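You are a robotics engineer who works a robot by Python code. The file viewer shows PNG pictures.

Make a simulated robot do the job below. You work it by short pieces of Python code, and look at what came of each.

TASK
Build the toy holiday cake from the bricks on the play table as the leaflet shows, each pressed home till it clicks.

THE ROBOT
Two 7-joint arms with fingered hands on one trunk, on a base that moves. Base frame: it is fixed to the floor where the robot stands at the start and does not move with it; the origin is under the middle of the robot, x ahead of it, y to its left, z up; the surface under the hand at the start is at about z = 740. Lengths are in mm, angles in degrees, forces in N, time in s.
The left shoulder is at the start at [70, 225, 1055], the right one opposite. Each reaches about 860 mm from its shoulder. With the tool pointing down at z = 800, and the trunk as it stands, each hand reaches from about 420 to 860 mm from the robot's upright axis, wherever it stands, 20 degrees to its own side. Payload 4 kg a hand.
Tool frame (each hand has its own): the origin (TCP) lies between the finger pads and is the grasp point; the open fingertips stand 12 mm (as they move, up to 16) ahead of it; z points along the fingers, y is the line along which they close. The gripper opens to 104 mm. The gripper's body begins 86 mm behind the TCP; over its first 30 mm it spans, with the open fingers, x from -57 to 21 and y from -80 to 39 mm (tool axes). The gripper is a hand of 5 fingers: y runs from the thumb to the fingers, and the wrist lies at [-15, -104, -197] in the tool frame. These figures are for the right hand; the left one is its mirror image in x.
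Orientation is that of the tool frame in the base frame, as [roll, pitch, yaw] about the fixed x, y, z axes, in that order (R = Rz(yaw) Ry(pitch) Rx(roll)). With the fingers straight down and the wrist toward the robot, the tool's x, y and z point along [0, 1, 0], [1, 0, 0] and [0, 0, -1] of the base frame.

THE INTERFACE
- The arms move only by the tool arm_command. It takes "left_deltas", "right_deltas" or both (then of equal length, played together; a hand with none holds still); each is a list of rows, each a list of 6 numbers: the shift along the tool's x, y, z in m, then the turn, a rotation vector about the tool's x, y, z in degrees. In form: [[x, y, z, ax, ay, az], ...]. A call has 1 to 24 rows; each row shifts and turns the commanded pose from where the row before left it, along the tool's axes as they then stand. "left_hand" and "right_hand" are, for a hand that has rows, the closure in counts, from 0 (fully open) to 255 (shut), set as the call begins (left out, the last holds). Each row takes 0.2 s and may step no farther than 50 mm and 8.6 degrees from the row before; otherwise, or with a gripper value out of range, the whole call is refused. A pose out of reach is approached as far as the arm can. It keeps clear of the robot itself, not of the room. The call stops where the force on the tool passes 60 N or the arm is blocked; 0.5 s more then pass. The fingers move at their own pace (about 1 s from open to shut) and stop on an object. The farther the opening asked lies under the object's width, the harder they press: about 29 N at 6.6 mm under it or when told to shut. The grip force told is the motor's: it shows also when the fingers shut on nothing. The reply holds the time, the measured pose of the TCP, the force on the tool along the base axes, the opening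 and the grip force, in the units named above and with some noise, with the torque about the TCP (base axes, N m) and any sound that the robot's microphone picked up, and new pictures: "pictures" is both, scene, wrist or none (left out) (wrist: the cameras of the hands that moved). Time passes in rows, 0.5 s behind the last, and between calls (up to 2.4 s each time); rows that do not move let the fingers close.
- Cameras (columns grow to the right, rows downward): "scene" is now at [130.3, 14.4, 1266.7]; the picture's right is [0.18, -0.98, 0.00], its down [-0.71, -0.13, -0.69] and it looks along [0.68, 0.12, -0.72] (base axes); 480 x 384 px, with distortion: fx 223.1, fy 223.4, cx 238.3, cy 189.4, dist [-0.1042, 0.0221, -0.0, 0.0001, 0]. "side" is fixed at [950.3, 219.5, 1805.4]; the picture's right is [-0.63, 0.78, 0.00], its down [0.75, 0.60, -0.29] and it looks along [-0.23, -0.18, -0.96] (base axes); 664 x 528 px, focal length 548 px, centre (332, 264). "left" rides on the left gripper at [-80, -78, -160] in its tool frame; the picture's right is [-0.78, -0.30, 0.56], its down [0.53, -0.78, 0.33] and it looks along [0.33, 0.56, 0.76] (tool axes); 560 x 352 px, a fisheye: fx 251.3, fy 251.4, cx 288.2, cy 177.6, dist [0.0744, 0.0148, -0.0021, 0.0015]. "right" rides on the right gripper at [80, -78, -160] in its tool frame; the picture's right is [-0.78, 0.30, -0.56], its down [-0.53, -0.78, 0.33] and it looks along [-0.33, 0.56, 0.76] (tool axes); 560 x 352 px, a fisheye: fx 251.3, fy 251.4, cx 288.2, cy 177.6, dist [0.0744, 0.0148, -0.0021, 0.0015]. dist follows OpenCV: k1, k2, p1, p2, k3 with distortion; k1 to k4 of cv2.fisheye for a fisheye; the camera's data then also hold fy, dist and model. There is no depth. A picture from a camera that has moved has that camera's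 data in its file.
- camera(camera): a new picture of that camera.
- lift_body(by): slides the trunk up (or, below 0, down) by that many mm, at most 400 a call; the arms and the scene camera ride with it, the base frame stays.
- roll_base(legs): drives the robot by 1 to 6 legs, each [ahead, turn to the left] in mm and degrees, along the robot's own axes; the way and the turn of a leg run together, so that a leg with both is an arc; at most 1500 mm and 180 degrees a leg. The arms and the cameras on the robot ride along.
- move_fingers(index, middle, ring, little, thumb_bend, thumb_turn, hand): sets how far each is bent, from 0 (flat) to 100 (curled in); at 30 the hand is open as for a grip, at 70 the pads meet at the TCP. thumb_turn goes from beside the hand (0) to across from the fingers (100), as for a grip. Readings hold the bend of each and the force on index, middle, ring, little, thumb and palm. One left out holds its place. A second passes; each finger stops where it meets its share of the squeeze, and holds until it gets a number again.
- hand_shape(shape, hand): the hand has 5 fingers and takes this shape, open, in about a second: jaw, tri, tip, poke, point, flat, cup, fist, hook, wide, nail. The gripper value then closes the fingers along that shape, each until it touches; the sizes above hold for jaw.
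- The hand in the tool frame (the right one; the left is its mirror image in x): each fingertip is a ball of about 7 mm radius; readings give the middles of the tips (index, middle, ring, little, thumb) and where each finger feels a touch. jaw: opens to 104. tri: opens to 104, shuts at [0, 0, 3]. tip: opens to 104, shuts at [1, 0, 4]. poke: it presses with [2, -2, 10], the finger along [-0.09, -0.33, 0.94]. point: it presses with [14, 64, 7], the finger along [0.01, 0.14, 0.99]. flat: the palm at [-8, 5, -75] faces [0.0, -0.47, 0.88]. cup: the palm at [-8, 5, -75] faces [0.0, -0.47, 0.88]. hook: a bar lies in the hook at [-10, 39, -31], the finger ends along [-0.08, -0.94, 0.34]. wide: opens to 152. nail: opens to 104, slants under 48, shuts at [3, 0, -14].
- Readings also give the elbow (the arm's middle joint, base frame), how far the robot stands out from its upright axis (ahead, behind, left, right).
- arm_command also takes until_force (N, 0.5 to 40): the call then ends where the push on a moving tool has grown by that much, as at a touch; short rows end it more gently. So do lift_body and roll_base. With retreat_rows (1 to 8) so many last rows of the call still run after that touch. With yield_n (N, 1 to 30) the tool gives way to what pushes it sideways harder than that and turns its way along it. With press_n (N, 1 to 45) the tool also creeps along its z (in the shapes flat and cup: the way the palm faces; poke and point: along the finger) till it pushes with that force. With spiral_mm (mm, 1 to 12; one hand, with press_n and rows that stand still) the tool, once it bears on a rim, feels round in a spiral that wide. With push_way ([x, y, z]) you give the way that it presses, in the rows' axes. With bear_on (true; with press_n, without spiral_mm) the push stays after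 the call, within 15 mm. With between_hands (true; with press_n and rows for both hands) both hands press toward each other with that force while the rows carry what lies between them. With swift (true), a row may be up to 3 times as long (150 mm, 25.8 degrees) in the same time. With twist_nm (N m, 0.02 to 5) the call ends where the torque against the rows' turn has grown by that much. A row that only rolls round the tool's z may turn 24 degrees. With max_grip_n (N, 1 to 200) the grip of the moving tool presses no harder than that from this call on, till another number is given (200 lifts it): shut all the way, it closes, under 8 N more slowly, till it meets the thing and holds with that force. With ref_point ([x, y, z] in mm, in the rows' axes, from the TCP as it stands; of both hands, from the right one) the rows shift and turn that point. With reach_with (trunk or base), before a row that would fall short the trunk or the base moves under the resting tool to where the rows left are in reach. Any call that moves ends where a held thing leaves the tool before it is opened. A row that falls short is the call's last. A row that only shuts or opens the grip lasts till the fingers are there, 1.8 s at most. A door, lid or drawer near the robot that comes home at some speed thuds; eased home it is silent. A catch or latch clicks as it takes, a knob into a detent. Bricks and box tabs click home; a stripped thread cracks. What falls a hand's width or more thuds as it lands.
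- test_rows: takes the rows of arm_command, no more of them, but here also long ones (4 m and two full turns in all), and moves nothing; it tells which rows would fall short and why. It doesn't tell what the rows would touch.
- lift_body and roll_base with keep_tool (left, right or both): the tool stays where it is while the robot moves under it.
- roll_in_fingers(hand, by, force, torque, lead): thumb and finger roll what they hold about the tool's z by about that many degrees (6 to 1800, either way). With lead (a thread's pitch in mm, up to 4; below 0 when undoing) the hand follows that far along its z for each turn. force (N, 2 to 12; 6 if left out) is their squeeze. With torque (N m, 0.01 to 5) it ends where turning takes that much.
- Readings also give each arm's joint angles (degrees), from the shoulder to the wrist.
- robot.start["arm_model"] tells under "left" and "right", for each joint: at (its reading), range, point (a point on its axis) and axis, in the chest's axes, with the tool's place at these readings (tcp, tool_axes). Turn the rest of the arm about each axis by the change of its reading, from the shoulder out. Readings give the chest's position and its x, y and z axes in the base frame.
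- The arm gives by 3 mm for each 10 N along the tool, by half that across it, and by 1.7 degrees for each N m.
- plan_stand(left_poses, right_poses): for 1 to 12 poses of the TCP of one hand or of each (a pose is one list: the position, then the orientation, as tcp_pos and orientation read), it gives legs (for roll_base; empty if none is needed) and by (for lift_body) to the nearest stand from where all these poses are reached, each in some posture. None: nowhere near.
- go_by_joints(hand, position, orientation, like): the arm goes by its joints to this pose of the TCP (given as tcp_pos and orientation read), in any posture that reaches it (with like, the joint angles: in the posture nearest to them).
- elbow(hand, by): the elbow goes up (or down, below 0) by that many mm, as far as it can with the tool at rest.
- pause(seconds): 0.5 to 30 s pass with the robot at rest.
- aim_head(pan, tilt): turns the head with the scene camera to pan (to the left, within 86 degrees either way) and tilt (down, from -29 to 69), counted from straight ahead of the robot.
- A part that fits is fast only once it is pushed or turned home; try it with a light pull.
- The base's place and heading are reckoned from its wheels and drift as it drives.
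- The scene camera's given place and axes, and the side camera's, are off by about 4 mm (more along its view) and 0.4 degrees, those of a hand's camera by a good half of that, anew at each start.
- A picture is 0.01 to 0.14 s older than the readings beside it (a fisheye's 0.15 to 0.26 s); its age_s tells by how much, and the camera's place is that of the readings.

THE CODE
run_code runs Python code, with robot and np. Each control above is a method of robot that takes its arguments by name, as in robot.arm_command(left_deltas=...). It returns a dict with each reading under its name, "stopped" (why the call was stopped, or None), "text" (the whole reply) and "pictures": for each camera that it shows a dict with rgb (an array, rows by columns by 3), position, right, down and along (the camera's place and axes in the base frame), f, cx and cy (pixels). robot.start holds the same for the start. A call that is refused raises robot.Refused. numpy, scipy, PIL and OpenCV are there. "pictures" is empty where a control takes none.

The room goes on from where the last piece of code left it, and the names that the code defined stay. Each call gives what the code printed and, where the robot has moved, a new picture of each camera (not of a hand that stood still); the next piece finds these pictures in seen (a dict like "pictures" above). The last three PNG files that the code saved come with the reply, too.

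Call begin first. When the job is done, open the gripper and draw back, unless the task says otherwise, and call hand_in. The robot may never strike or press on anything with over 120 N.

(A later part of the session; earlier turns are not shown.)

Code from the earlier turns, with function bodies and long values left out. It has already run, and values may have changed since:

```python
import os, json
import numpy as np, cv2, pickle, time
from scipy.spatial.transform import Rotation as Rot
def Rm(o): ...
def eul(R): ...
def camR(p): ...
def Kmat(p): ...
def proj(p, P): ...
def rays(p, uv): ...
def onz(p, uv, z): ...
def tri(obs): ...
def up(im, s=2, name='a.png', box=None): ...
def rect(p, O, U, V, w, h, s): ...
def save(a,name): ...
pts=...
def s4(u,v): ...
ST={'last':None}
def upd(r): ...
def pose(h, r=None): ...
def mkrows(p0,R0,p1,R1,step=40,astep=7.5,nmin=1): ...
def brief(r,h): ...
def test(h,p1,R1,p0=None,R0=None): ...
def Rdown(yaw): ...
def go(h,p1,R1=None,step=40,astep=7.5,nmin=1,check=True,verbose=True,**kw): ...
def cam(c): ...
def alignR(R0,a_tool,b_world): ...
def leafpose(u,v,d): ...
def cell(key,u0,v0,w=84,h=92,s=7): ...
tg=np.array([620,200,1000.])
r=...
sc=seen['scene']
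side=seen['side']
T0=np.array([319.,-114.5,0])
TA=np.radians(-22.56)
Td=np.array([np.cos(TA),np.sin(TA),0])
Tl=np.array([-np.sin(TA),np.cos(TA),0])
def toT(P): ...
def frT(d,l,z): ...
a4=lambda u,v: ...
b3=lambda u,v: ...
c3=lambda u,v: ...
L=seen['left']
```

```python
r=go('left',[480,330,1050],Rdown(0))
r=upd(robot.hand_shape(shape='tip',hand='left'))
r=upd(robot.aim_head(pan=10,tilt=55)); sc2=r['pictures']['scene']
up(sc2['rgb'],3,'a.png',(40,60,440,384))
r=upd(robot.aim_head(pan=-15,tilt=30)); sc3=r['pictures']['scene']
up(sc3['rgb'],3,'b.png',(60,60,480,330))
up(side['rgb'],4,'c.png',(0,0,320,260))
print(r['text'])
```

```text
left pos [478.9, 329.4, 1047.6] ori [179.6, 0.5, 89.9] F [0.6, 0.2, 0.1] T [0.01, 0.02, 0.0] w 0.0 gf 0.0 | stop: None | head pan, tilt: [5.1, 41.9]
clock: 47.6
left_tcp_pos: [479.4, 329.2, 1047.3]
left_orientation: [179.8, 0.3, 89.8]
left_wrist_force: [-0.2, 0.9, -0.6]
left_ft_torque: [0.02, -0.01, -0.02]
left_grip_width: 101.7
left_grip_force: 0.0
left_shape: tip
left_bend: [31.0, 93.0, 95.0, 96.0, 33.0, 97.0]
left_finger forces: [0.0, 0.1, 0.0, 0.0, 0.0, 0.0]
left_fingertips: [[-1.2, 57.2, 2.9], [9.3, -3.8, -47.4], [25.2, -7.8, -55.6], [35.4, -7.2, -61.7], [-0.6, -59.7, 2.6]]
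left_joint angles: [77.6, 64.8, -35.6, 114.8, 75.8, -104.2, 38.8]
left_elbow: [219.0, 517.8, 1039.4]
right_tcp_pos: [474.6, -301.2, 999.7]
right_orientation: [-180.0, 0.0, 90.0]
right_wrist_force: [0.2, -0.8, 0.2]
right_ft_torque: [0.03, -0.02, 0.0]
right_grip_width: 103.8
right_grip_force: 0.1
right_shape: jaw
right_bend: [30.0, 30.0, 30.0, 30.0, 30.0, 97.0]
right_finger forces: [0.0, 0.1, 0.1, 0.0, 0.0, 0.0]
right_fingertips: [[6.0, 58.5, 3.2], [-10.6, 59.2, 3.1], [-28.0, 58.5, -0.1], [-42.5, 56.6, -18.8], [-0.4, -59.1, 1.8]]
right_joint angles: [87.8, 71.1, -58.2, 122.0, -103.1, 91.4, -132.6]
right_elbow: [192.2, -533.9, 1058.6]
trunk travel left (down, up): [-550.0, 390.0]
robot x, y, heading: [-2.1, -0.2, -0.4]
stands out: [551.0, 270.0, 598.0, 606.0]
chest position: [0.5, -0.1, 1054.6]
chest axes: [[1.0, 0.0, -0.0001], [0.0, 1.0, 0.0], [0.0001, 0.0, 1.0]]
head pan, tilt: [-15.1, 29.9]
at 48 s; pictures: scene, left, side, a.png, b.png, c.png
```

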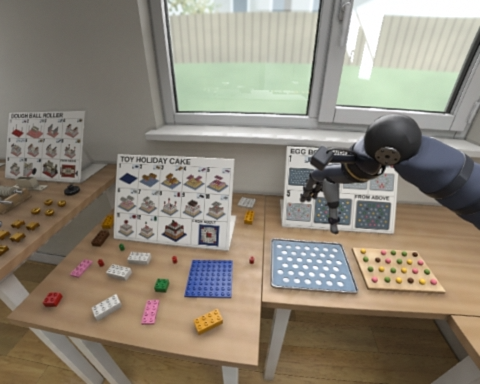

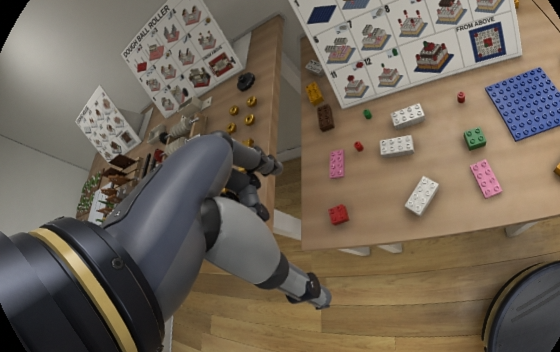

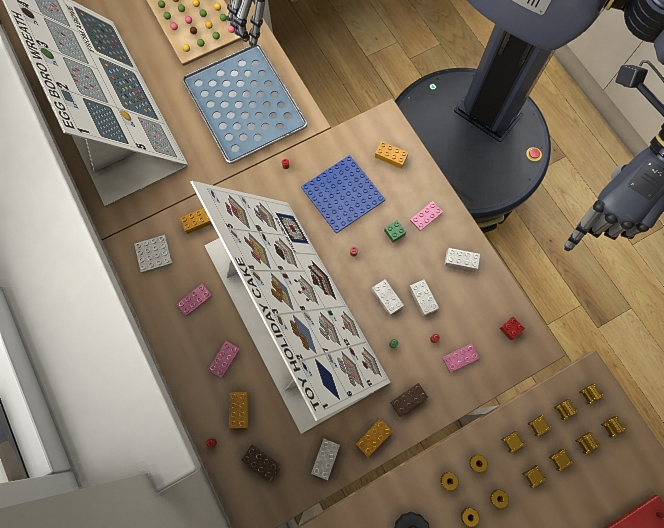

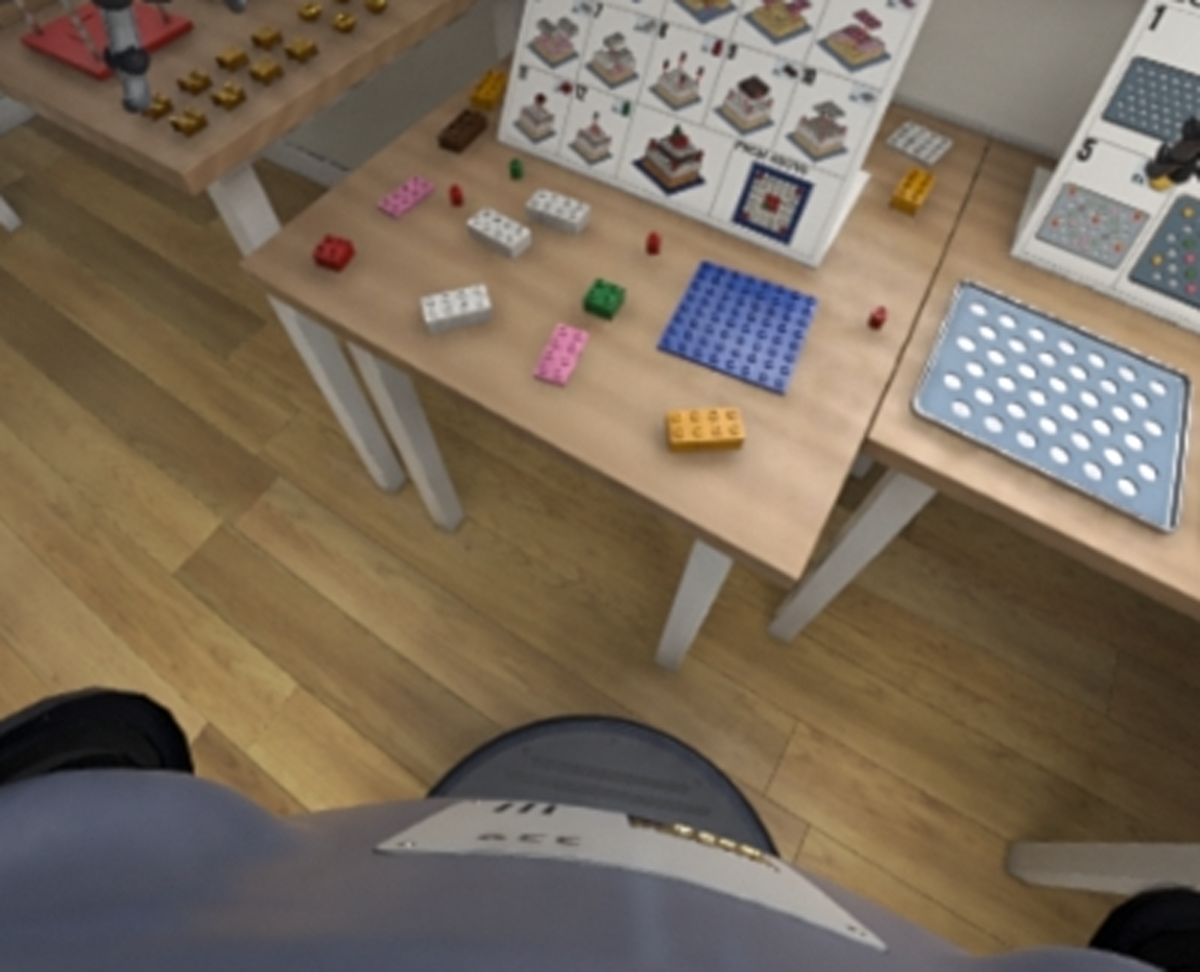

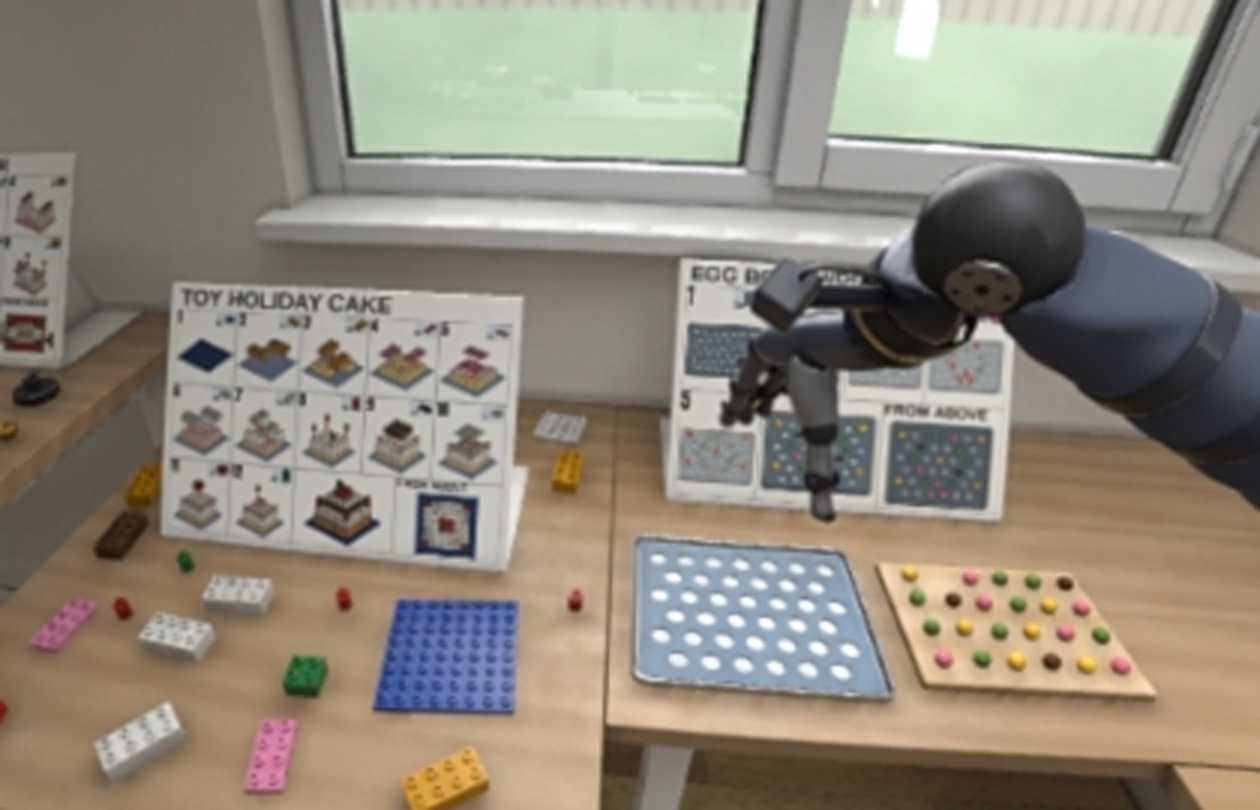

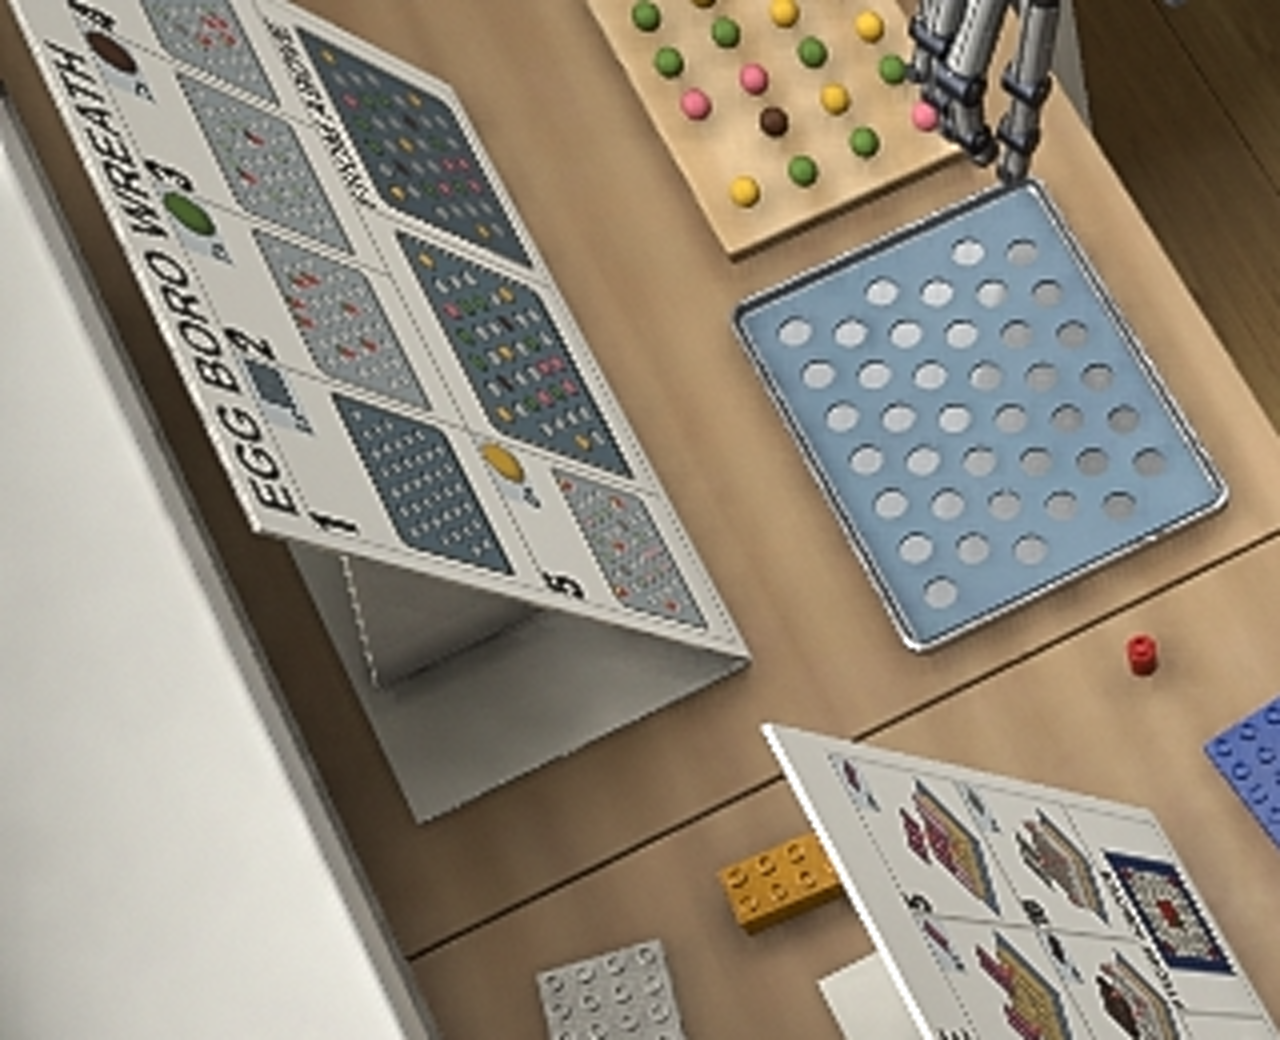

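```python
A=lambda u,v:(40+u/3-.33,60+v/3-.33); B=lambda u,v:(60+u/3-.33,60+v/3-.33); C=lambda u,v:(u/4-.375,v/4-.375)
for n,uv in [('leg FL',(450,528)),('leg FR',(668,667)),('nb left leg',(393,488)),('nb right leg',(782,638)),('far right leg',(1010,860))]:
    print(n,toT(onz(sc2,A(*uv),0)[0]))
print('base front', onz(sc2,A(590,716),250), onz(sc2,A(590,716),300))
print('egg TL',[toT(tri([(sc3,B(682,260)),(side,C(255,530))])[0])])
for n,uv in [('egg BL',(748,660)),('egg base back',(422,822)),('egg strut foot',(378,686)),('cake base',(820,982))]:
    print(n,toT(onz(side,C(*uv),752)[0]))
for uv in [(683,293),(856,632)]: print('strut',toT(onz(side,b3(*uv),753)[0]))
print('dough leaflet BR',toT(onz(sc3,B(62,366),866)[0]), toT(onz(sc3,B(140,314),866)[0]))
print('right table corner', toT(onz(sc3,B(1172,770),750)[0]), toT(onz(sc3,B(607,722),750)[0]))
# sill from two scene views + side edge
for uv in [(590,866),(300,200),(205,0)]:
    print([toT(onz(side,b3(*uv),z)[0]) for z in (1049,1010)])
print('sill top/bottom front in sc3 at d=635:')
for uv in [(257,224),(260,240),(600,232),(600,252)]:
    d=rays(sc3,B(*uv))[0]; o=toT(sc3['position']); dd=np.array([d@Td,d@Tl,d[2]]); print(o+dd*(635-o[0])/dd[0])
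lib3 = r'''
AM=robot.start['arm_model']
AMn={h:dict(at=np.array(AM[h]['at']),pt=np.array(AM[h]['point']),ax=np.array(AM[h]['axis'])/np.linalg.norm(AM[h]['axis'],axis=1)[:,None],rng=np.array(AM[h]['range']),tcp=np.array(AM[h]['tcp']),R=np.array(AM[h]['tool_axes']).T) for h in AM}
def rodr(a,t):
    K=np.array([[0,-a[2],a[1]],[a[2],0,-a[0]],[-a[1],a[0],0]]); return np.eye(3)+np.sin(t)*K+(1-np.cos(t))*K@K
def fk(h,q):
    m=AMn[h]; R=np.eye(3); t=np.zeros(3); P=[];Ax=[]
    dq=np.radians(np.array(q)-m['at'])
    for i in range(7):
        P.append(R@m['pt'][i]+t); Ax.append(R@m['ax'][i])
        Ri=rodr(m['ax'][i],dq[i]); t=R@(m['pt'][i]-Ri@m['pt'][i])+t; R=R@Ri
    return R@m['tcp']+t, R@m['R'], np.array(P), np.array(Ax)
def chest(r=None):
    r=r or ST['last']; return np.array(r['chest position']), np.array(r['chest axes']).T
'''
open('lib3.py','w').write(lib3); exec(lib3)
for h in ['left','right']:
    p,R,P,Ax=fk(h,r[h+'_joint angles']); c,Rc=chest(r)
    print(h,c+Rc@p,r[h+'_tcp_pos'],eul(Rc@R),c+Rc@P[3],r[h+'_elbow'], R.T@(P[5]-p), np.linalg.norm(P[3]-P[1]),np.linalg.norm(P[5]-P[3]))
```

```text
leg FL [ 62.69 576.71   0.  ]
leg FR [63.88 75.81  0.  ]
nb left leg [ 66.62 734.74   0.  ]
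nb right leg [219.95 -78.43   0.  ]
far right leg [  82.97 -555.73    0.  ]
base front [[265.72  46.11 250.  ]] [[258.55  44.44 300.  ]]
egg TL [array([ 616.16,  -63.15, 1015.62])]
egg BL [467.99 -70.14 752.  ]
egg base back [654.63 -66.14 752.  ]
egg strut foot [ 646.05 -149.9   752.  ]
cake base [510.16 112.39 752.  ]
strut [498.82 196.05 753.  ]
strut [498.41 446.48 753.  ]
dough leaflet BR [505.99 789.72 866.  ] [689.8  791.24 866.  ]
right table corner [ 149.26 -491.19  750.  ] [154.81  -1.96 750.  ]
[array([ 632.09,  508.6 , 1049.  ]), array([ 641.23,  506.43, 1010.  ])]
[array([ 629.47,  164.53, 1049.  ]), array([ 638.47,  144.62, 1010.  ])]
[array([ 632.05,   42.05, 1049.  ]), array([ 641.18,   15.83, 1010.  ])]
sill top/bottom front in sc3 at d=635:
[ 635.    512.09 1037.49]
[ 635.    512.16 1014.68]
[ 635.     41.89 1040.65]
[ 635.     40.74 1014.24]
left [ 479.81  328.81 1049.24] [479.4, 329.2, 1047.3] [179.71   0.35  89.86] [ 221.29  518.41 1038.19] [219.0, 517.8, 1039.4] [  15.02 -104.38 -197.21] 330.6525833964009 310.7133726917698
right [ 475.62 -302.44 1000.56] [474.6, -301.2, 999.7] [-179.97   -0.04   89.9 ] [ 193.57 -532.01 1060.37] [192.2, -533.9, 1058.6] [ -14.95 -104.48 -197.22] 330.6139179300191 310.6932631779236
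at 48 s; pictures: none, as the robot has not moved
```

```python
lib4 = r'''
def sd_box(P,lo,hi):
    lo=np.array(lo,float);hi=np.array(hi,float)
    q=np.maximum(lo-P,P-hi)
    return np.linalg.norm(np.maximum(q,0),axis=-1)+np.minimum(q.max(-1),0)
def sd_slab(P,a,b,l0,l1,t=3):
    a=np.array(a,float);b=np.array(b,float); u=(b-a); Ln=np.linalg.norm(u); u/=Ln
    x=(P[...,0]-a[0])*u[0]+(P[...,2]-a[1])*u[1]; y=-(P[...,0]-a[0])*u[1]+(P[...,2]-a[1])*u[0]
    return sd_box(np.stack([x,y,P[...,1]],-1),[0,-t,l0],[Ln,t,l1])
def sd_tri(P,V,l,t=3):
    V=np.array(V,float); Q=P[...,[0,2]]; dm=None; ins=np.ones(Q.shape[:-1],bool)
    for i in range(3):
        a=V[i];b=V[(i+1)%3]; e=b-a; w=Q-a
        s=np.clip((w@e)/(e@e),0,1); d=np.linalg.norm(w-s[...,None]*e,axis=-1)
        dm=d if dm is None else np.minimum(dm,d); ins&=(e[0]*w[...,1]-e[1]*w[...,0])>=0
    dm=np.where(ins,0,dm); return np.hypot(dm,np.maximum(abs(P[...,1]-l)-t,0))
OBN=['leaf','strutR','strutL','egg','sill','wall','wallL','ltable','lstuff','dough','table']
def envd(P):
    return np.stack([sd_slab(P,(319,750),(471,1016),112,530),sd_tri(P,[(322,750),(500,750),(466,1000)],196),sd_tri(P,[(322,750),(500,750),(466,1000)],446),
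     sd_slab(P,(468,750),(618,1016),-490,-63),sd_box(P,[631,-900,1010],[900,513,1043]),sd_box(P,[690,-2000,0],[900,2000,1043]),sd_box(P,[690,484,0],[900,2000,2500]),
     sd_box(P,[-4,655,828],[690,1500,867]),sd_box(P,[60,690,860],[520,1500,900]),sd_slab(P,(506,866),(656,1130),788,1250),sd_box(P,[0,-600,715],[690,645,750])],-1)
def seg(a,b,r0,r1,n):
    a=np.array(a,float);b=np.array(b,float); s=np.linspace(0,1,n)[:,None]
    return np.hstack([a+(b-a)*s,r0+(r1-r0)*s])
def handsph(h,w=50):
    y=w/2+7
    S=[seg([-15,-104,-197],[-15,-56,-133],42,39,4),
       seg([-2,-42,-118],[2,18,-78],24,18,4),seg([-33,-42,-118],[-38,12,-84],24,19,4),
       seg([0,-30,-95],[0,-y-8,-45],22,14,4),seg([0,-y-8,-45],[0,-y,2],12,8,5),
       seg([6,22,-76],[4,y+12,-38],13,11,4),seg([4,y+12,-38],[1,y,3],11,8,4),
       seg([-12,30,-45],[-45,25,-55],13,13,3),seg([-10,-4,-47],[-36,-7,-60],10,10,3),
       np.array([[83,-83,-167,27.]]),seg([10,-100,-185],[80,-92,-180],18,18,3)]
    S=np.vstack(S)
    if h=='left': S[:,0]*=-1
    return S
def body(h,q,C,Rc,w=50):
    p,R,P,Ax=fk(h,q); H=handsph(h,w)
    A=np.vstack([seg(P[1],P[3],58,50,7),seg(P[3],P[5],50,38,10),np.hstack([H[:,:3]@R.T+p,H[:,3:]])])
    A[:,:3]=A[:,:3]@Rc.T+C
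    return A
def clear(h,q,C,Rc,w=50,full=False):
    A=body(h,q,C,Rc,w); D=envd(A[:,:3])-A[:,3:]
    D[17:,-1]+=np.where(A[17:,3]<=12.01,60,0)   # finger ends may near the table
    if full: 
        i,j=np.unravel_index(D.argmin(),D.shape); return D.min(),OBN[j],int(i)
    return D.min(-1)
def Rz(a): a=np.radians(a); return np.array([[np.cos(a),-np.sin(a),0],[np.sin(a),np.cos(a),0],[0,0,1.]])
def Ry(a): a=np.radians(a); return np.array([[np.cos(a),0,np.sin(a)],[0,1,0],[-np.sin(a),0,np.cos(a)]])
def Rx(a): a=np.radians(a); return np.array([[1,0,0],[0,np.cos(a),-np.sin(a)],[0,np.sin(a),np.cos(a)]])
'''
open('lib4.py','w').write(lib4); exec(lib4)
def top(p,d0,l1,w,h,z,s):   # table-aligned top view: up = +d, left = +l
    return rect(p,frT(d0,l1,z),-Tl,-Td,w,h,s)
side=seen['side']
a=top(side,700,660,680,710,765,1.6); 
a=a.copy()
for l in range(0,661,100):
    cv2.putText(a,str(l),(int((660-l)*1.6),12),0,.45,(0,255,255),1); cv2.line(a,(int((660-l)*1.6),0),(int((660-l)*1.6),20),(0,255,255))
for d in range(0,700,100):
    cv2.putText(a,str(d),(0,int((700-d)*1.6)),0,.45,(0,255,255),1); cv2.line(a,(0,int((700-d)*1.6)),(20,int((700-d)*1.6)),(0,255,255))
save(a,'top.png')
print(os.cpu_count())
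```

```text
2
at 48 s; pictures: top.png
```

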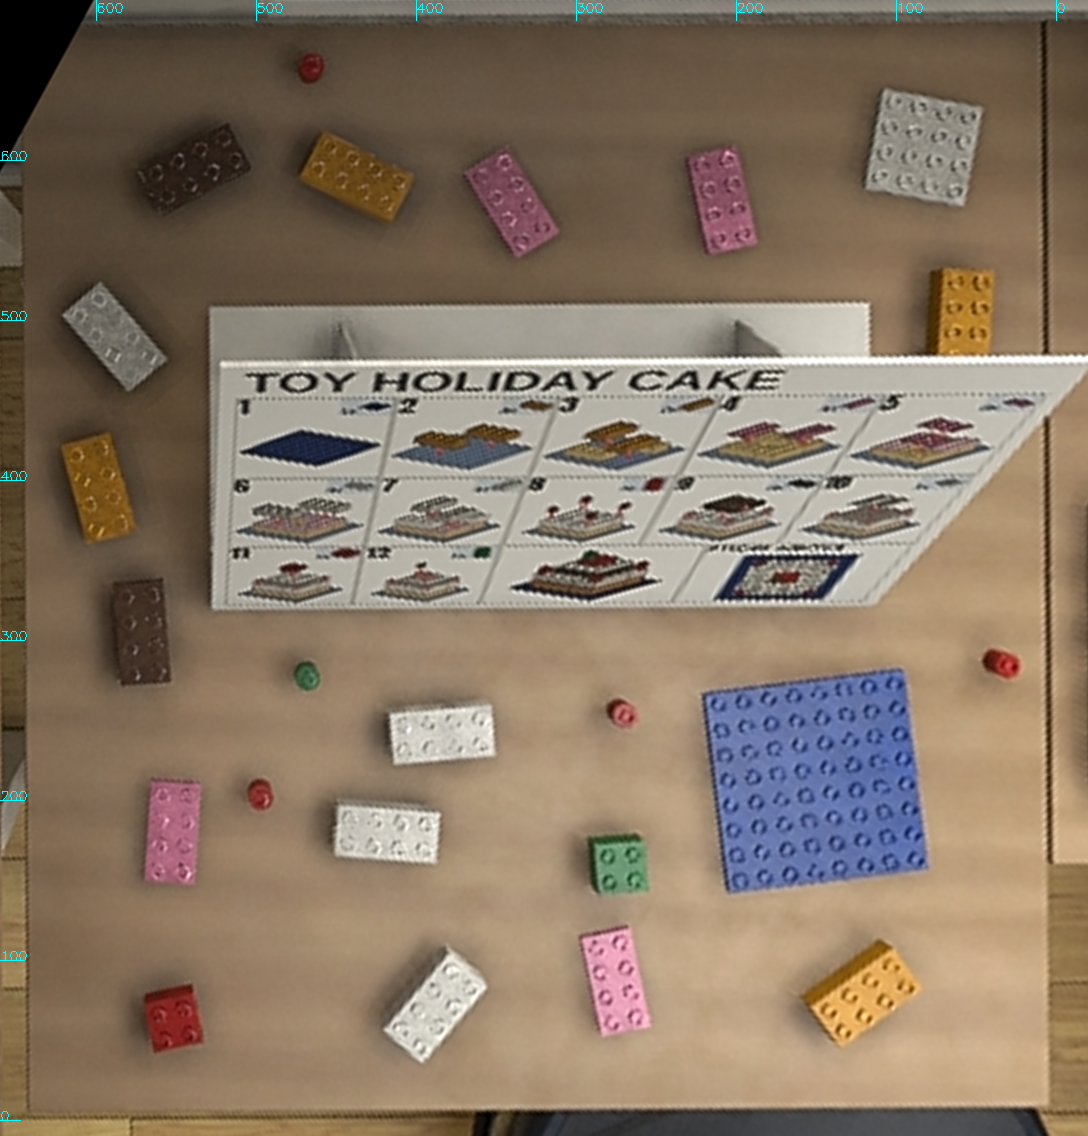

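```python
from scipy.optimize import least_squares
FAR={'or2':(502,60,-2,'b'),'wplate':(608,82,-10,'q'),'pk1':(575,208,11,'p'),'pk2':(573,340,30,'p'),'or3':(589,438,63,'b'),'red1':(657,466,0,'r'),'br1':(594,539,-63,'b'),'w4':(489,588,41,'b'),'or4':(395,599,14,'b'),'br2':(305,572,3,'b')}
def Rd(yaw): return Rm([180,0,90+yaw])
def search(name,h,yaw,w,nres=3,base=(-135,326),freebase=False,pmax=6,lmax=35,want=45,seed=0,yawfree=False):
    d,l,a,kind=FAR[name]; rng=np.random.default_rng(seed); m=AMn[h]
    tg=np.array([d,l,762.])
    def res(x):
        q=x[:7]; Rc=Rz(x[7]); C=np.array([x[11],x[12],x[8]*10])
        p,R,P,Ax=fk(h,q); Rt=Rd(yaw+x[13])@Ry(x[9])@Rx(x[10])
        e=Rot.from_matrix(Rt.T@Rc@R).as_rotvec()*57.3
        c=clear(h,q,C,Rc,w)
        return np.concatenate([(C+Rc@p-tg)*3,e*8,np.maximum(want-c,0)**1.5*.15,[x[9]*.1,x[10]*.5,x[7]*.03]])
    lo=np.r_[m['rng'][:,0]+8,-85,108,-lmax,-pmax,(base[0]-250 if freebase else base[0]-.1),base[1]-.1,-180 if yawfree else -.1]
    hi=np.r_[m['rng'][:,1]-8,85,143,lmax,pmax,base[0]+.1,base[1]+.1,180 if yawfree else .1]; lo[3]=20
    best=None
    for i in range(nres):
        x0=np.r_[rng.uniform([40,10,-90,30,-120,-90,-120],[120,70,0,80,120,90,120]),(30 if h=='right' else -30)+rng.uniform(-30,30),125,0,0,base[0],base[1],0]
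        s=least_squares(res,np.clip(x0,lo+1e-3,hi-1e-3),bounds=(lo,hi),max_nfev=40,x_scale=10,ftol=1e-3)
        if best is None or s.cost<best.cost: best=s
    x=best.x; err=np.abs(best.fun[:6]).max()
    return x,err,clear(h,x[:7],np.array([x[11],x[12],x[8]*10]),Rz(x[7]),w,True)
t=time.time(); RES={}
def runs(names):
  for name in names:
    d,l,a,kind=FAR[name]
    for h in ['left','right']:
        for k in (0,90,-90,180):
            yaw=(a+k+180)%360-180; w=50 if (k in(90,-90) and kind!='q') else 80
            x,err,c=search(name,h,yaw,w,nres=2,pmax=6 if kind=='b' else 2); RES[name,h,yaw]=(x,err,c)
            if err<6 and c[0]>5: print(name,h,'yaw',yaw,'w',w,'clr %.0f'%c[0],c[1:],'q',np.round(x[:7]),'head %.0f z %.0f lean %.0f pitch %.0f'%(x[7],x[8]*10,x[9],x[10]))
runs(['pk2','pk1','or3']); print(time.time()-t)
```

```text
or3 left yaw -117 w 80 clr 38 ('table', 32) q [  45.   70.  -51.   66.  122.  -65. -114.] head -33 z 1080 lean 25 pitch -2
or3 right yaw 63 w 80 clr 22 ('leaf', 13) q [  55.   84. -139.   60.   60.   37.   60.] head 79 z 1263 lean 9 pitch 0
18.533889532089233
at 48 s; pictures: none, as the robot has not moved
```

```python
lib5 = r'''
def rodrv(a,t):
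    K=np.array([[0,-a[2],a[1]],[a[2],0,-a[0]],[-a[1],a[0],0]]); t=t[:,None,None]
    return np.eye(3)+np.sin(t)*K+(1-np.cos(t))*(K@K)
def dec3(M,a1,a2,a3,sg):
    # M = R(a1,t1)R(a2,t2)R(a3,t3), batch
    v=M@a3; c=v@a1
    A=a1@a3-(a1@a2)*(a2@a3); B=a1@np.cross(a2,a3); Cc=c-(a1@a2)*(a2@a3)
    t2=np.arctan2(B,A)+sg*np.arccos(np.clip(Cc/np.hypot(A,B),-1,1))
    R2=rodrv(a2,t2); u=R2@a3
    up_=u-np.outer(u@a1,a1); vp=v-np.outer(v@a1,a1)
    t1=np.arctan2(np.cross(up_,vp)@a1,(up_*vp).sum(1))
    R3=np.swapaxes(rodrv(a1,t1)@R2,1,2)@M
    e=np.cross(a3,a2); e/=np.linalg.norm(e); f=R3@e
    t3=np.arctan2(np.cross(e,f)@a3,f@e)
    return np.stack([t1,t2,t3],1)
def ikv(h,p,R,sw):
    # p (n,3), R (n,3,3) tool in chest frame; sw swivel (deg; 0 = elbow down, + = outward). returns list of (q,ok), E, W
    m=AMn[h]; S=m['pt'][1]; E0=m['pt'][3]; W0=m['pt'][5]; ax=m['ax']
    wt=m['R'].T@(W0-m['tcp']); W=p+R@wt; D=np.linalg.norm(W-S,axis=1)
    ts=np.radians(np.linspace(2,144,143)-m['at'][3]); Wr=E0+rodrv(ax[3],ts)@(W0-E0); Ds=np.linalg.norm(Wr-S,axis=1)
    k=Ds.argmax(); t4=np.interp(D,Ds[k:][::-1],ts[k:][::-1]); ok=(D<Ds[k])&(D>Ds[-1])
    R4=rodrv(ax[3],t4); Wq=E0+R4@(W0-E0)
    def fr(w,e):
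        a=w/np.linalg.norm(w,axis=1)[:,None]; b=e-a*(e*a).sum(1)[:,None]; b/=np.linalg.norm(b,axis=1)[:,None]
        return np.stack([a,b,np.cross(a,b)],2)
    F0=fr(Wq-S,np.tile(E0-S,(len(D),1))); F1=fr(W-S,np.tile([0,0,-1.],(len(D),1)))
    s=np.radians(sw)*(1 if h=='left' else -1)
    F1=F1@rodrv(np.array([1.,0,0]),s)
    M=F1@np.swapaxes(F0,1,2); E=S+M@(E0-S)
    M2=np.swapaxes(M@R4,1,2)@R@m['R'].T
    out=[]
    for s1 in (1,-1):
        a=dec3(M,ax[0],ax[1],ax[2],s1)
        for s2 in (1,-1):
            b=dec3(M2,ax[4],ax[5],ax[6],s2)
            q=np.degrees(np.hstack([a,t4[:,None],b]))+m['at']; q=(q+180)%360-180
            mg=np.minimum(q-m['rng'][:,0],m['rng'][:,1]-q).min(1)
            out.append((q,np.where(ok,mg,-999)))
    return out,E,W
'''
open('lib5.py','w').write(lib5); exec(lib5)
for h in ['left','right']:
    q=np.array(r[h+'_joint angles']); p,R,P,Ax=fk(h,q)
    out,E,W=ikv(h,np.tile(p,(3,1)),np.tile(R,(3,1,1)),np.array([30,60,90.]))
    print(E)
    for qq,mg in out:
        print(qq[1],mg[1],np.abs(fk(h,qq[1])[0]-p).max())
def bulk(name,h,yaw,w,N=6000,lmax=40,pmax=6,bases=None,seed=0,zr=(1080,1430),tz=762.,yj=0):
    d,l,a,kind=FAR[name]; rng=np.random.default_rng(seed); tg=np.array([d,l,tz])
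    H=handsph(h,w); cand=[]
    for yw in ([yaw] if yj==0 else yaw+np.arange(-yj,yj+1,15)):
      for lean in np.arange(-lmax,lmax+1,10):
        for pit in ([-pmax,0,pmax] if pmax else [0]):
            Rt=Rd(yw)@Ry(lean)@Rx(pit); D=envd(H[:,:3]@Rt.T+tg)-H[:,3:]; D[:,-1]+=np.where(H[:,3]<=12.01,60,0)
            if D.min()>3: cand.append((yw,lean,pit,Rt,D.min()))
    if not cand: return None
    ci=rng.integers(len(cand),size=N); Rt=np.array([c[3] for c in cand])[ci]; hc=np.array([c[4] for c in cand])[ci]
    hd=rng.uniform(-90,90,N); Rc=rodrv(np.array([0,0,1.]),np.radians(hd))
    bs=np.array(bases or [(-135,326)],float); bi=rng.integers(len(bs),size=N)
    C=np.c_[bs[bi],rng.uniform(*zr,N)]; sw=rng.uniform(0,200,N)
    RcT=np.swapaxes(Rc,1,2); out,E,W=ikv(h,np.einsum('nij,nj->ni',RcT,tg-C),RcT@Rt,sw)
    mg=np.stack([o[1] for o in out]); b=mg.argmax(0); mgb=mg.max(0); ok=np.where(mgb>6)[0]
    if len(ok)==0: return None
    Q=np.stack([o[0] for o in out])[b[ok],ok]
    tw=lambda X:np.einsum('nij,nj->ni',Rc[ok],X)+C[ok]
    S_=tw(np.tile(AMn[h]['pt'][1],(len(ok),1))); E_=tw(E[ok]); W_=tw(W[ok])
    s=np.linspace(0,1,10)[None,:,None]
    c1=(envd(S_[:,None]+(E_-S_)[:,None]*s).min(-1)-(58-8*s[...,0])).min(1); c2=(envd(E_[:,None]+(W_-E_)[:,None]*s).min(-1)-(50-12*s[...,0])).min(1)
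    c=np.minimum(np.minimum(c1,c2),hc[ok]); sc_=np.minimum(c,45)-.15*np.abs([cand[i][1] for i in ci[ok]])-.03*abs(hd[ok]); i=sc_.argmax(); j=ok[i]
    return dict(c=c[i],hand=hc[j],q=Q[i],head=hd[j],C=C[j],sw=sw[j],yaw=cand[ci[j]][0],lean=cand[ci[j]][1],pit=cand[ci[j]][2],mg=mgb[j])
def show(name,h,w,b): print(name,h,'yaw',b['yaw'],'w',w,'clr %.0f (hand %.0f)'%(b['c'],b['hand']),'q',np.round(b['q']),'head %.0f'%b['head'],np.round(b['C']),'sw %.0f'%b['sw'],'lean',b['lean'],'pit',b['pit'])
t=time.time()
for name in FAR:
    d,l,a,kind=FAR[name]
    for h in ['left','right']:
        for k in (0,90,-90,180):
            yaw=(a+k+180)%360-180; w=50 if (k in(90,-90) and kind!='q') or kind=='r' else 80
            b=bulk(name,h,yaw,w,N=12000,pmax={'b':6,'r':15}.get(kind,0),yj=45 if kind=='r' else 0)
            if b and b['c']>0: show(name,h,w,b)
print(time.time()-t)
```

```text
ead -38 [-135.  326. 1114.] sw 90 lean -20 pit 0
or2 left yaw -92 w 50 clr 14 (hand 14) q [  79.   71. -139.   57.    2.   46.   99.] head -75 [-135.  326. 1213.] sw 145 lean -20 pit 6
or2 left yaw 178 w 80 clr 20 (hand 20) q [-57. 102. -10.  63.  -7.  63.  17.] head -88 [-135.  326. 1175.] sw 156 lean 10 pit 6
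or2 right yaw -2 w 80 clr 26 (hand 26) q [ 29.  24. -29.  41.  89. -27. -26.] head 0 [-135.  326. 1319.] sw 47 lean 30 pit -6
or2 right yaw 88 w 50 clr 42 (hand 42) q [  44.    9.    8.   53.   33.  -94. -100.] head 0 [-135.  326. 1163.] sw 1 lean -10 pit 6
or2 right yaw -92 w 50 clr 11 (hand 21) q [-59. 110. -32.  74. -45.  49. -71.] head 59 [-135.  326. 1191.] sw 182 lean -20 pit 6
or2 right yaw 178 w 80 clr 21 (hand 23) q [129.  69. 125.  69.   0.  63. -14.] head 63 [-135.  326. 1140.] sw 198 lean 10 pit 6
wplate left yaw -10 w 80 clr 3 (hand 16) q [ -55.  121.  -24.   85. -112.   33.  -68.] head -87 [-135.  326. 1151.] sw 173 lean 20 pit 0
wplate left yaw 80 w 80 clr 35 (hand 35) q [-60. 133. -21.  77. -60.  52. -13.] head -84 [-135.  326. 1096.] sw 178 lean -20 pit 0
wplate left yaw -100 w 80 clr 9 (hand 9) q [  79.   50. -132.   46.   -3.   33.   79.] head -56 [-135.  326. 1199.] sw 136 lean 10 pit 0
wplate right yaw -10 w 80 clr 13 (hand 13) q [ 46.   4.   2.  48.   7. -57.   7.] head 0 [-135.  326. 1163.] sw 1 lean 10 pit 0
wplate right yaw 80 w 80 clr 37 (hand 37) q [  80.   31. -107.   45.  -36.   35.   74.] head -0 [-135.  326. 1113.] sw 108 lean -30 pit 0
pk1 left yaw -79 w 50 clr 19 (hand 19) q [-57. 101. -37.  72.  73.  43.  36.] head -81 [-135.  326. 1221.] sw 185 lean 0 pit 0
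pk1 right yaw 11 w 80 clr 12 (hand 12) q [ 68.  29. -81.  51. 117. -36.  -0.] head -0 [-135.  326. 1086.] sw 83 lean 40 pit 0
pk1 right yaw 101 w 50 clr 19 (hand 22) q [ 50.  70. -59.  76. -66.  53.  90.] head 29 [-135.  326. 1085.] sw 88 lean -20 pit 0
pk1 right yaw -79 w 50 clr 2 (hand 22) q [-41.  97. -54.  78. -77.  31. -32.] head 82 [-135.  326. 1234.] sw 186 lean 0 pit 0
pk2 left yaw 120 w 50 clr 1 (hand 30) q [-52. 106. -26.  78. -67.  58.   8.] head -80 [-135.  326. 1181.] sw 167 lean -20 pit 0
pk2 left yaw -60 w 50 clr 12 (hand 31) q [  26.   93. -125.   59.   60.   61.   68.] head -77 [-135.  326. 1193.] sw 189 lean -20 pit 0
pk2 left yaw -150 w 80 clr 16 (hand 28) q [-59. 121. -40.  67.  49.  79. -17.] head -60 [-135.  326. 1095.] sw 192 lean 30 pit 0
pk2 right yaw 120 w 50 clr 14 (hand 14) q [  63.   51. -141.   34.   21.   57.   35.] head 49 [-135.  326. 1291.] sw 160 lean -10 pit 0
pk2 right yaw -60 w 50 clr 11 (hand 14) q [-39.  96. -33.  72. -80.  60. -60.] head 85 [-135.  326. 1207.] sw 160 lean -20 pit 0
pk2 right yaw -150 w 80 clr 8 (hand 8) q [  78.   61. -139.   47.  -57.   86.   18.] head 66 [-135.  326. 1195.] sw 146 lean 20 pit 0
or3 left yaw 63 w 80 clr 12 (hand 13) q [119.  77. 136.  75. -61.  25. -61.] head -83 [-135.  326. 1215.] sw 198 lean 10 pit 0
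or3 left yaw 153 w 50 clr 20 (hand 22) q [-41.  95. -37.  62. -58.  66.  19.] head -80 [-135.  326. 1181.] sw 167 lean -30 pit 6
or3 left yaw -27 w 50 clr 24 (hand 24) q [  80.   23. -117.   34.  -17.   43.  144.] head -5 [-135.  326. 1112.] sw 118 lean -30 pit 0
or3 left yaw -117 w 80 clr 37 (hand 37) q [ 44.  65. -55.  65. -57.  57.  59.] head -30 [-135.  326. 1125.] sw 87 lean 30 pit 0
or3 right yaw 63 w 80 clr 23 (hand 29) q [-13.  96. -76.  68.  64.  41.  59.] head 83 [-135.  326. 1209.] sw 179 lean 10 pit 0
or3 right yaw 153 w 50 clr 19 (hand 29) q [-58. 103. -32.  65.  52.  66. -26.] head 75 [-135.  326. 1166.] sw 181 lean -40 pit 6
or3 right yaw -27 w 50 clr 0 (hand 41) q [-57. 111.  -9.  79. -89.  54. -73.] head 79 [-135.  326. 1171.] sw 156 lean -20 pit 6
red1 left yaw 120 w 50 clr 4 (hand 4) q [-34. 114. -33.  83. -88.  51.  12.] head -63 [-135.  326. 1099.] sw 159 lean -30 pit 15
red1 left yaw -75 w 50 clr 21 (hand 21) q [  69.   28. -107.   35.    7.   29.   31.] head -8 [-135.  326. 1160.] sw 111 lean 40 pit -15
red1 left yaw -135 w 50 clr 5 (hand 5) q [ 73.  43. -97.  28. -40.  66.  32.] head -25 [-135.  326. 1136.] sw 106 lean 30 pit 15
red1 right yaw 105 w 50 clr 15 (hand 15) q [  72.   69. -135.   60.   42.    8.   16.] head 66 [-135.  326. 1260.] sw 147 lean -30 pit 15
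red1 right yaw -225 w 50 clr 5 (hand 5) q [  85.   45. -139.   45.   -1.   38.   37.] head 46 [-135.  326. 1171.] sw 140 lean -30 pit 15
br1 left yaw -63 w 80 clr 29 (hand 29) q [  81.   20. -116.   19.  -34.   60.  107.] head -5 [-135.  326. 1112.] sw 118 lean 0 pit 6
br1 left yaw 27 w 50 clr 24 (hand 24) q [ 51.  24. -69.  45.  38. -23.  75.] head -0 [-135.  326. 1244.] sw 74 lean -30 pit 0
br1 left yaw -153 w 50 clr 4 (hand 4) q [ 72.  42. -61.  11. -81. 104.  16.] head -27 [-135.  326. 1088.] sw 72 lean 20 pit 6
br1 left yaw 117 w 80 clr 7 (hand 13) q [-40. 106. -44.  78. -74.  49.  -3.] head -68 [-135.  326. 1166.] sw 174 lean -20 pit 0
br1 right yaw -63 w 80 clr 29 (hand 29) q [-59. 140. -28.  91. -76.  41.  -4.] head 83 [-135.  326. 1097.] sw 187 lean 20 pit -6
br1 right yaw 27 w 50 clr 7 (hand 28) q [-38. 105. -38.  80.  87.  17.  75.] head 80 [-135.  326. 1176.] sw 166 lean 20 pit 6
br1 right yaw 117 w 80 clr 23 (hand 23) q [-46. 103. -30.  70.  48.  40.  18.] head 80 [-135.  326. 1176.] sw 166 lean -20 pit 0
w4 left yaw 131 w 50 clr 16 (hand 16) q [124.  83. 132.  57. -14.  69. -67.] head -69 [-135.  326. 1175.] sw 196 lean 20 pit 0
w4 left yaw -49 w 50 clr 26 (hand 26) q [ 30.  24. -36.  56.  42. -38. -44.] head 0 [-135.  326. 1319.] sw 47 lean 20 pit 6
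w4 left yaw -139 w 80 clr 33 (hand 33) q [ 67.  64. -87.  50. -70. 102.  62.] head -32 [-135.  326. 1121.] sw 102 lean -20 pit 6
w4 right yaw 41 w 80 clr 4 (hand 4) q [  71.  -16.  -76.   38. -148.   68. -153.] head 13 [-135.  326. 1081.] sw 66 lean -20 pit 6
w4 right yaw 131 w 50 clr 11 (hand 11) q [  77.   75. -137.   53.    2.   65.   63.] head 80 [-135.  326. 1193.] sw 147 lean 10 pit -6
w4 right yaw -49 w 50 clr 25 (hand 25) q [  76.  -16.  -89.   28. -133.   87.  -59.] head 20 [-135.  326. 1092.] sw 82 lean 10 pit 6
w4 right yaw -139 w 80 clr 18 (hand 18) q [-59. 124. -18.  67.  -6.  72. -11.] head 84 [-135.  326. 1119.] sw 172 lean -10 pit 6
or4 left yaw 14 w 80 clr 5 (hand 5) q [ 32.  44. -67.  97.   3. -69.  75.] head -0 [-135.  326. 1244.] sw 74 lean 10 pit -6
or4 left yaw 104 w 50 clr 10 (hand 10) q [  53.   11. -137.   51. -143.   65.   31.] head 0 [-135.  326. 1394.] sw 127 lean -40 pit 6
or4 left yaw -166 w 80 clr 16 (hand 16) q [  78.   52. -108.   63.  -66.  105.   50.] head -20 [-135.  326. 1129.] sw 111 lean -20 pit -6
or4 right yaw 14 w 80 clr 10 (hand 10) q [  71.  -17.  -86.   55. -139.   75. -111.] head 8 [-135.  326. 1089.] sw 73 lean 0 pit 6
or4 right yaw 104 w 50 clr 13 (hand 13) q [ 72. -12. -97.  68.  44. -39. -16.] head -0 [-135.  326. 1086.] sw 83 lean -40 pit 6
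or4 right yaw -166 w 80 clr 14 (hand 17) q [-59. 119. -23.  86.  13.  48.  -2.] head 89 [-135.  326. 1191.] sw 174 lean -10 pit 6
br2 left yaw 3 w 80 clr 25 (hand 25) q [ -4.  32. -28.  99.   2. -49.  43.] head 0 [-135.  326. 1319.] sw 47 lean 0 pit 0
br2 left yaw 93 w 50 clr 10 (hand 10) q [   8.   19.  -30.  103.  -12. -109.  120.] head -0 [-135.  326. 1239.] sw 27 lean -10 pit 6
br2 left yaw -87 w 50 clr 5 (hand 5) q [  6.  31. -20.  84.  62. -64. -85.] head 0 [-135.  326. 1319.] sw 47 lean 10 pit 6
br2 left yaw -177 w 80 clr 13 (hand 13) q [  30.   20.  -38.   59. -135.  105.   23.] head 0 [-135.  326. 1324.] sw 43 lean 0 pit 6
br2 right yaw 3 w 80 clr 12 (hand 12) q [ 54. -17. -94.  71.  12. -88.  95.] head 5 [-135.  326. 1167.] sw 63 lean 0 pit -6
br2 right yaw 93 w 50 clr 9 (hand 9) q [  68.  -14.  -86.   63. -102.   59.  159.] head -0 [-135.  326. 1103.] sw 72 lean 0 pit 6
br2 right yaw -87 w 50 clr 6 (hand 6) q [  67.  -15.  -94.   43. -112.  106.   -8.] head 24 [-135.  326. 1178.] sw 79 lean 0 pit 6
br2 right yaw -177 w 80 clr 15 (hand 15) q [ 79. -16. -95.  36. -67.  94.  64.] head 15 [-135.  326. 1085.] sw 89 lean 0 pit 6
7.71837854385376
at 48 s; pictures: none, as the robot has not moved
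```

```python
r=upd(robot.lift_body(by=250)); print(r['chest position'], r['left_tcp_pos'], r['right_tcp_pos'], r['stopped'])
r=upd(robot.aim_head(pan=85,tilt=55)); s5=r['pictures']['scene']
a=rect(s5,frT(300,1300,0),-Tl,-Td,1700,1500,.4)
b=rect(s5,frT(300,1300,900),-Tl,-Td,1700,1500,.4)
im=np.hstack([a,b]).copy()
for d in range(-1200,301,100):
    y=int((300-d)*.4); cv2.putText(im,str(d),(0,y),0,.4,(0,255,255),1); cv2.line(im,(640,y),(720,y),(0,255,255))
save(im,'a.png')
```

```text
[1.0, -0.1, 1301.1] [480.1, 330.1, 1297.1] [475.6, -301.5, 1247.8] None
at 53 s; pictures: scene, right, left, side, a.png
```

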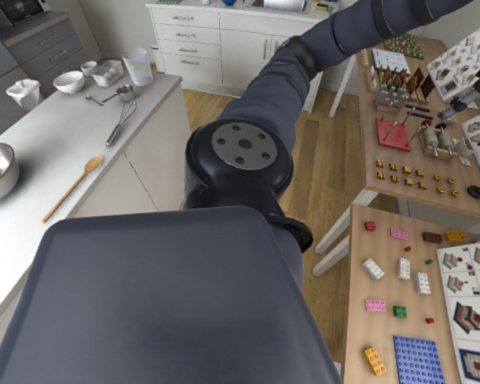

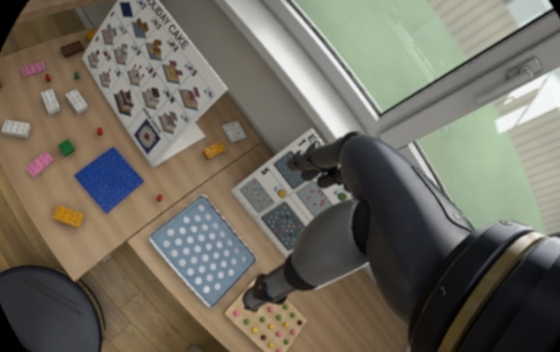

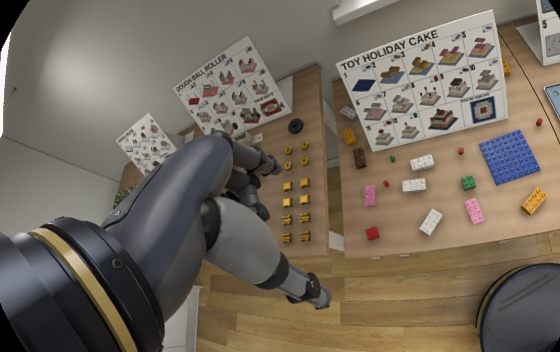

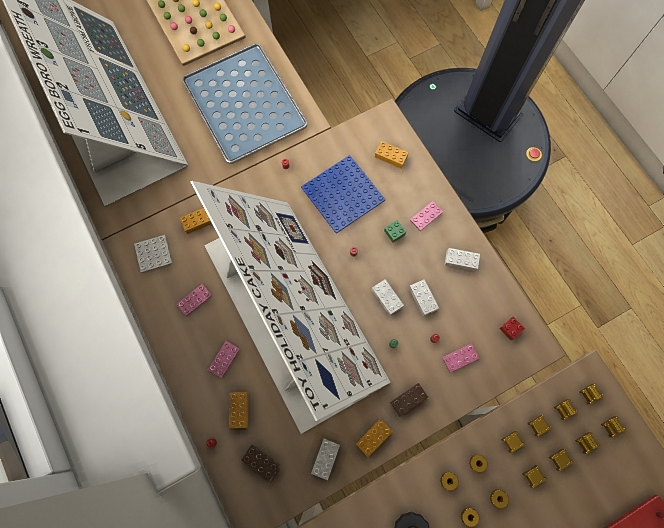

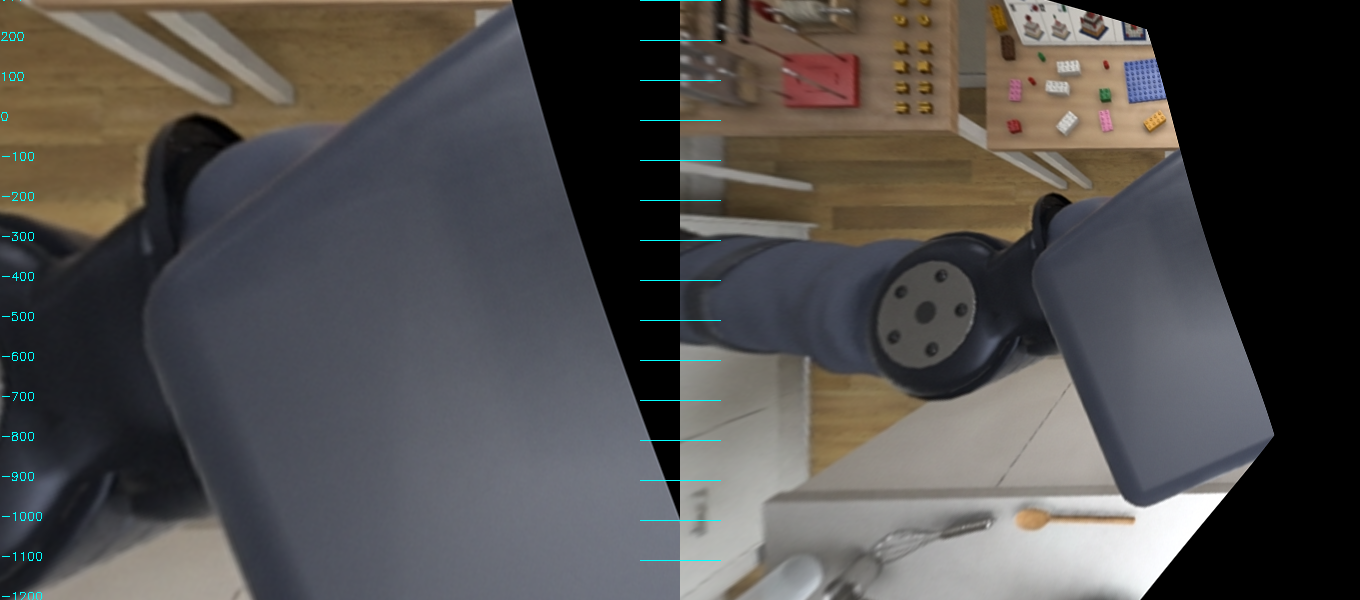

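```python
side0=side
r=upd(robot.aim_head(pan=0,tilt=58))
r=upd(robot.roll_base(legs=[[0,57.8],[348,0],[0,-80.4]])); print(r['text'])
print(toT(r['chest position']))
p=r['pictures']['scene']
save(top(p,700,700,760,760,760,1.3),'a.png')
```

```text
clock: 63.8
left_tcp_pos: [757.5, 419.0, 1297.1]
left_orientation: [179.8, 0.3, 67.2]
left_wrist_force: [-0.2, -0.4, -0.1]
left_ft_torque: [-0.02, -0.01, 0.02]
left_grip_width: 101.7
left_grip_force: 0.1
left_shape: tip
left_bend: [31.0, 93.0, 95.0, 96.0, 33.0, 97.0]
left_finger forces: [0.1, 0.0, 0.0, 0.1, 0.1, 0.0]
left_fingertips: [[0.2, 56.9, 2.4], [9.3, -3.8, -47.4], [25.2, -7.8, -55.6], [35.4, -7.2, -61.7], [-0.6, -59.7, 2.6]]
left_joint angles: [78.2, 65.0, -36.2, 114.7, 76.1, -104.0, 38.8]
left_elbow: [588.4, 696.1, 1285.4]
right_tcp_pos: [511.3, -161.1, 1250.0]
right_orientation: [-180.0, 0.0, 67.3]
right_wrist_force: [-0.2, -0.8, 0.7]
right_ft_torque: [0.01, 0.01, 0.01]
right_grip_width: 103.8
right_grip_force: 0.0
right_shape: jaw
right_bend: [30.0, 30.0, 30.0, 30.0, 30.0, 97.0]
right_finger forces: [0.0, 0.0, 0.1, 0.0, 0.0, 0.1]
right_fingertips: [[6.0, 58.5, 3.2], [-10.6, 59.2, 3.1], [-28.0, 58.5, -0.1], [-42.5, 56.6, -18.8], [-0.4, -59.1, 1.8]]
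right_joint angles: [88.3, 71.0, -58.4, 121.9, -102.9, 91.5, -132.7]
right_elbow: [159.3, -263.8, 1308.1]
trunk travel left (down, up): [-797.0, 143.0]
robot x, y, heading: [192.7, 299.7, -22.8]
stands out: [552.0, 270.0, 598.0, 605.0]
chest position: [187.9, 300.0, 1302.4]
chest axes: [[0.9229, -0.3852, -0.0002], [0.3852, 0.9229, -0.0004], [0.0003, 0.0003, 1.0]]
head pan, tilt: [0.0, 58.0]
[-280.09  332.49 1302.4 ]
at 64 s; pictures: scene, right, left, side, a.png
```

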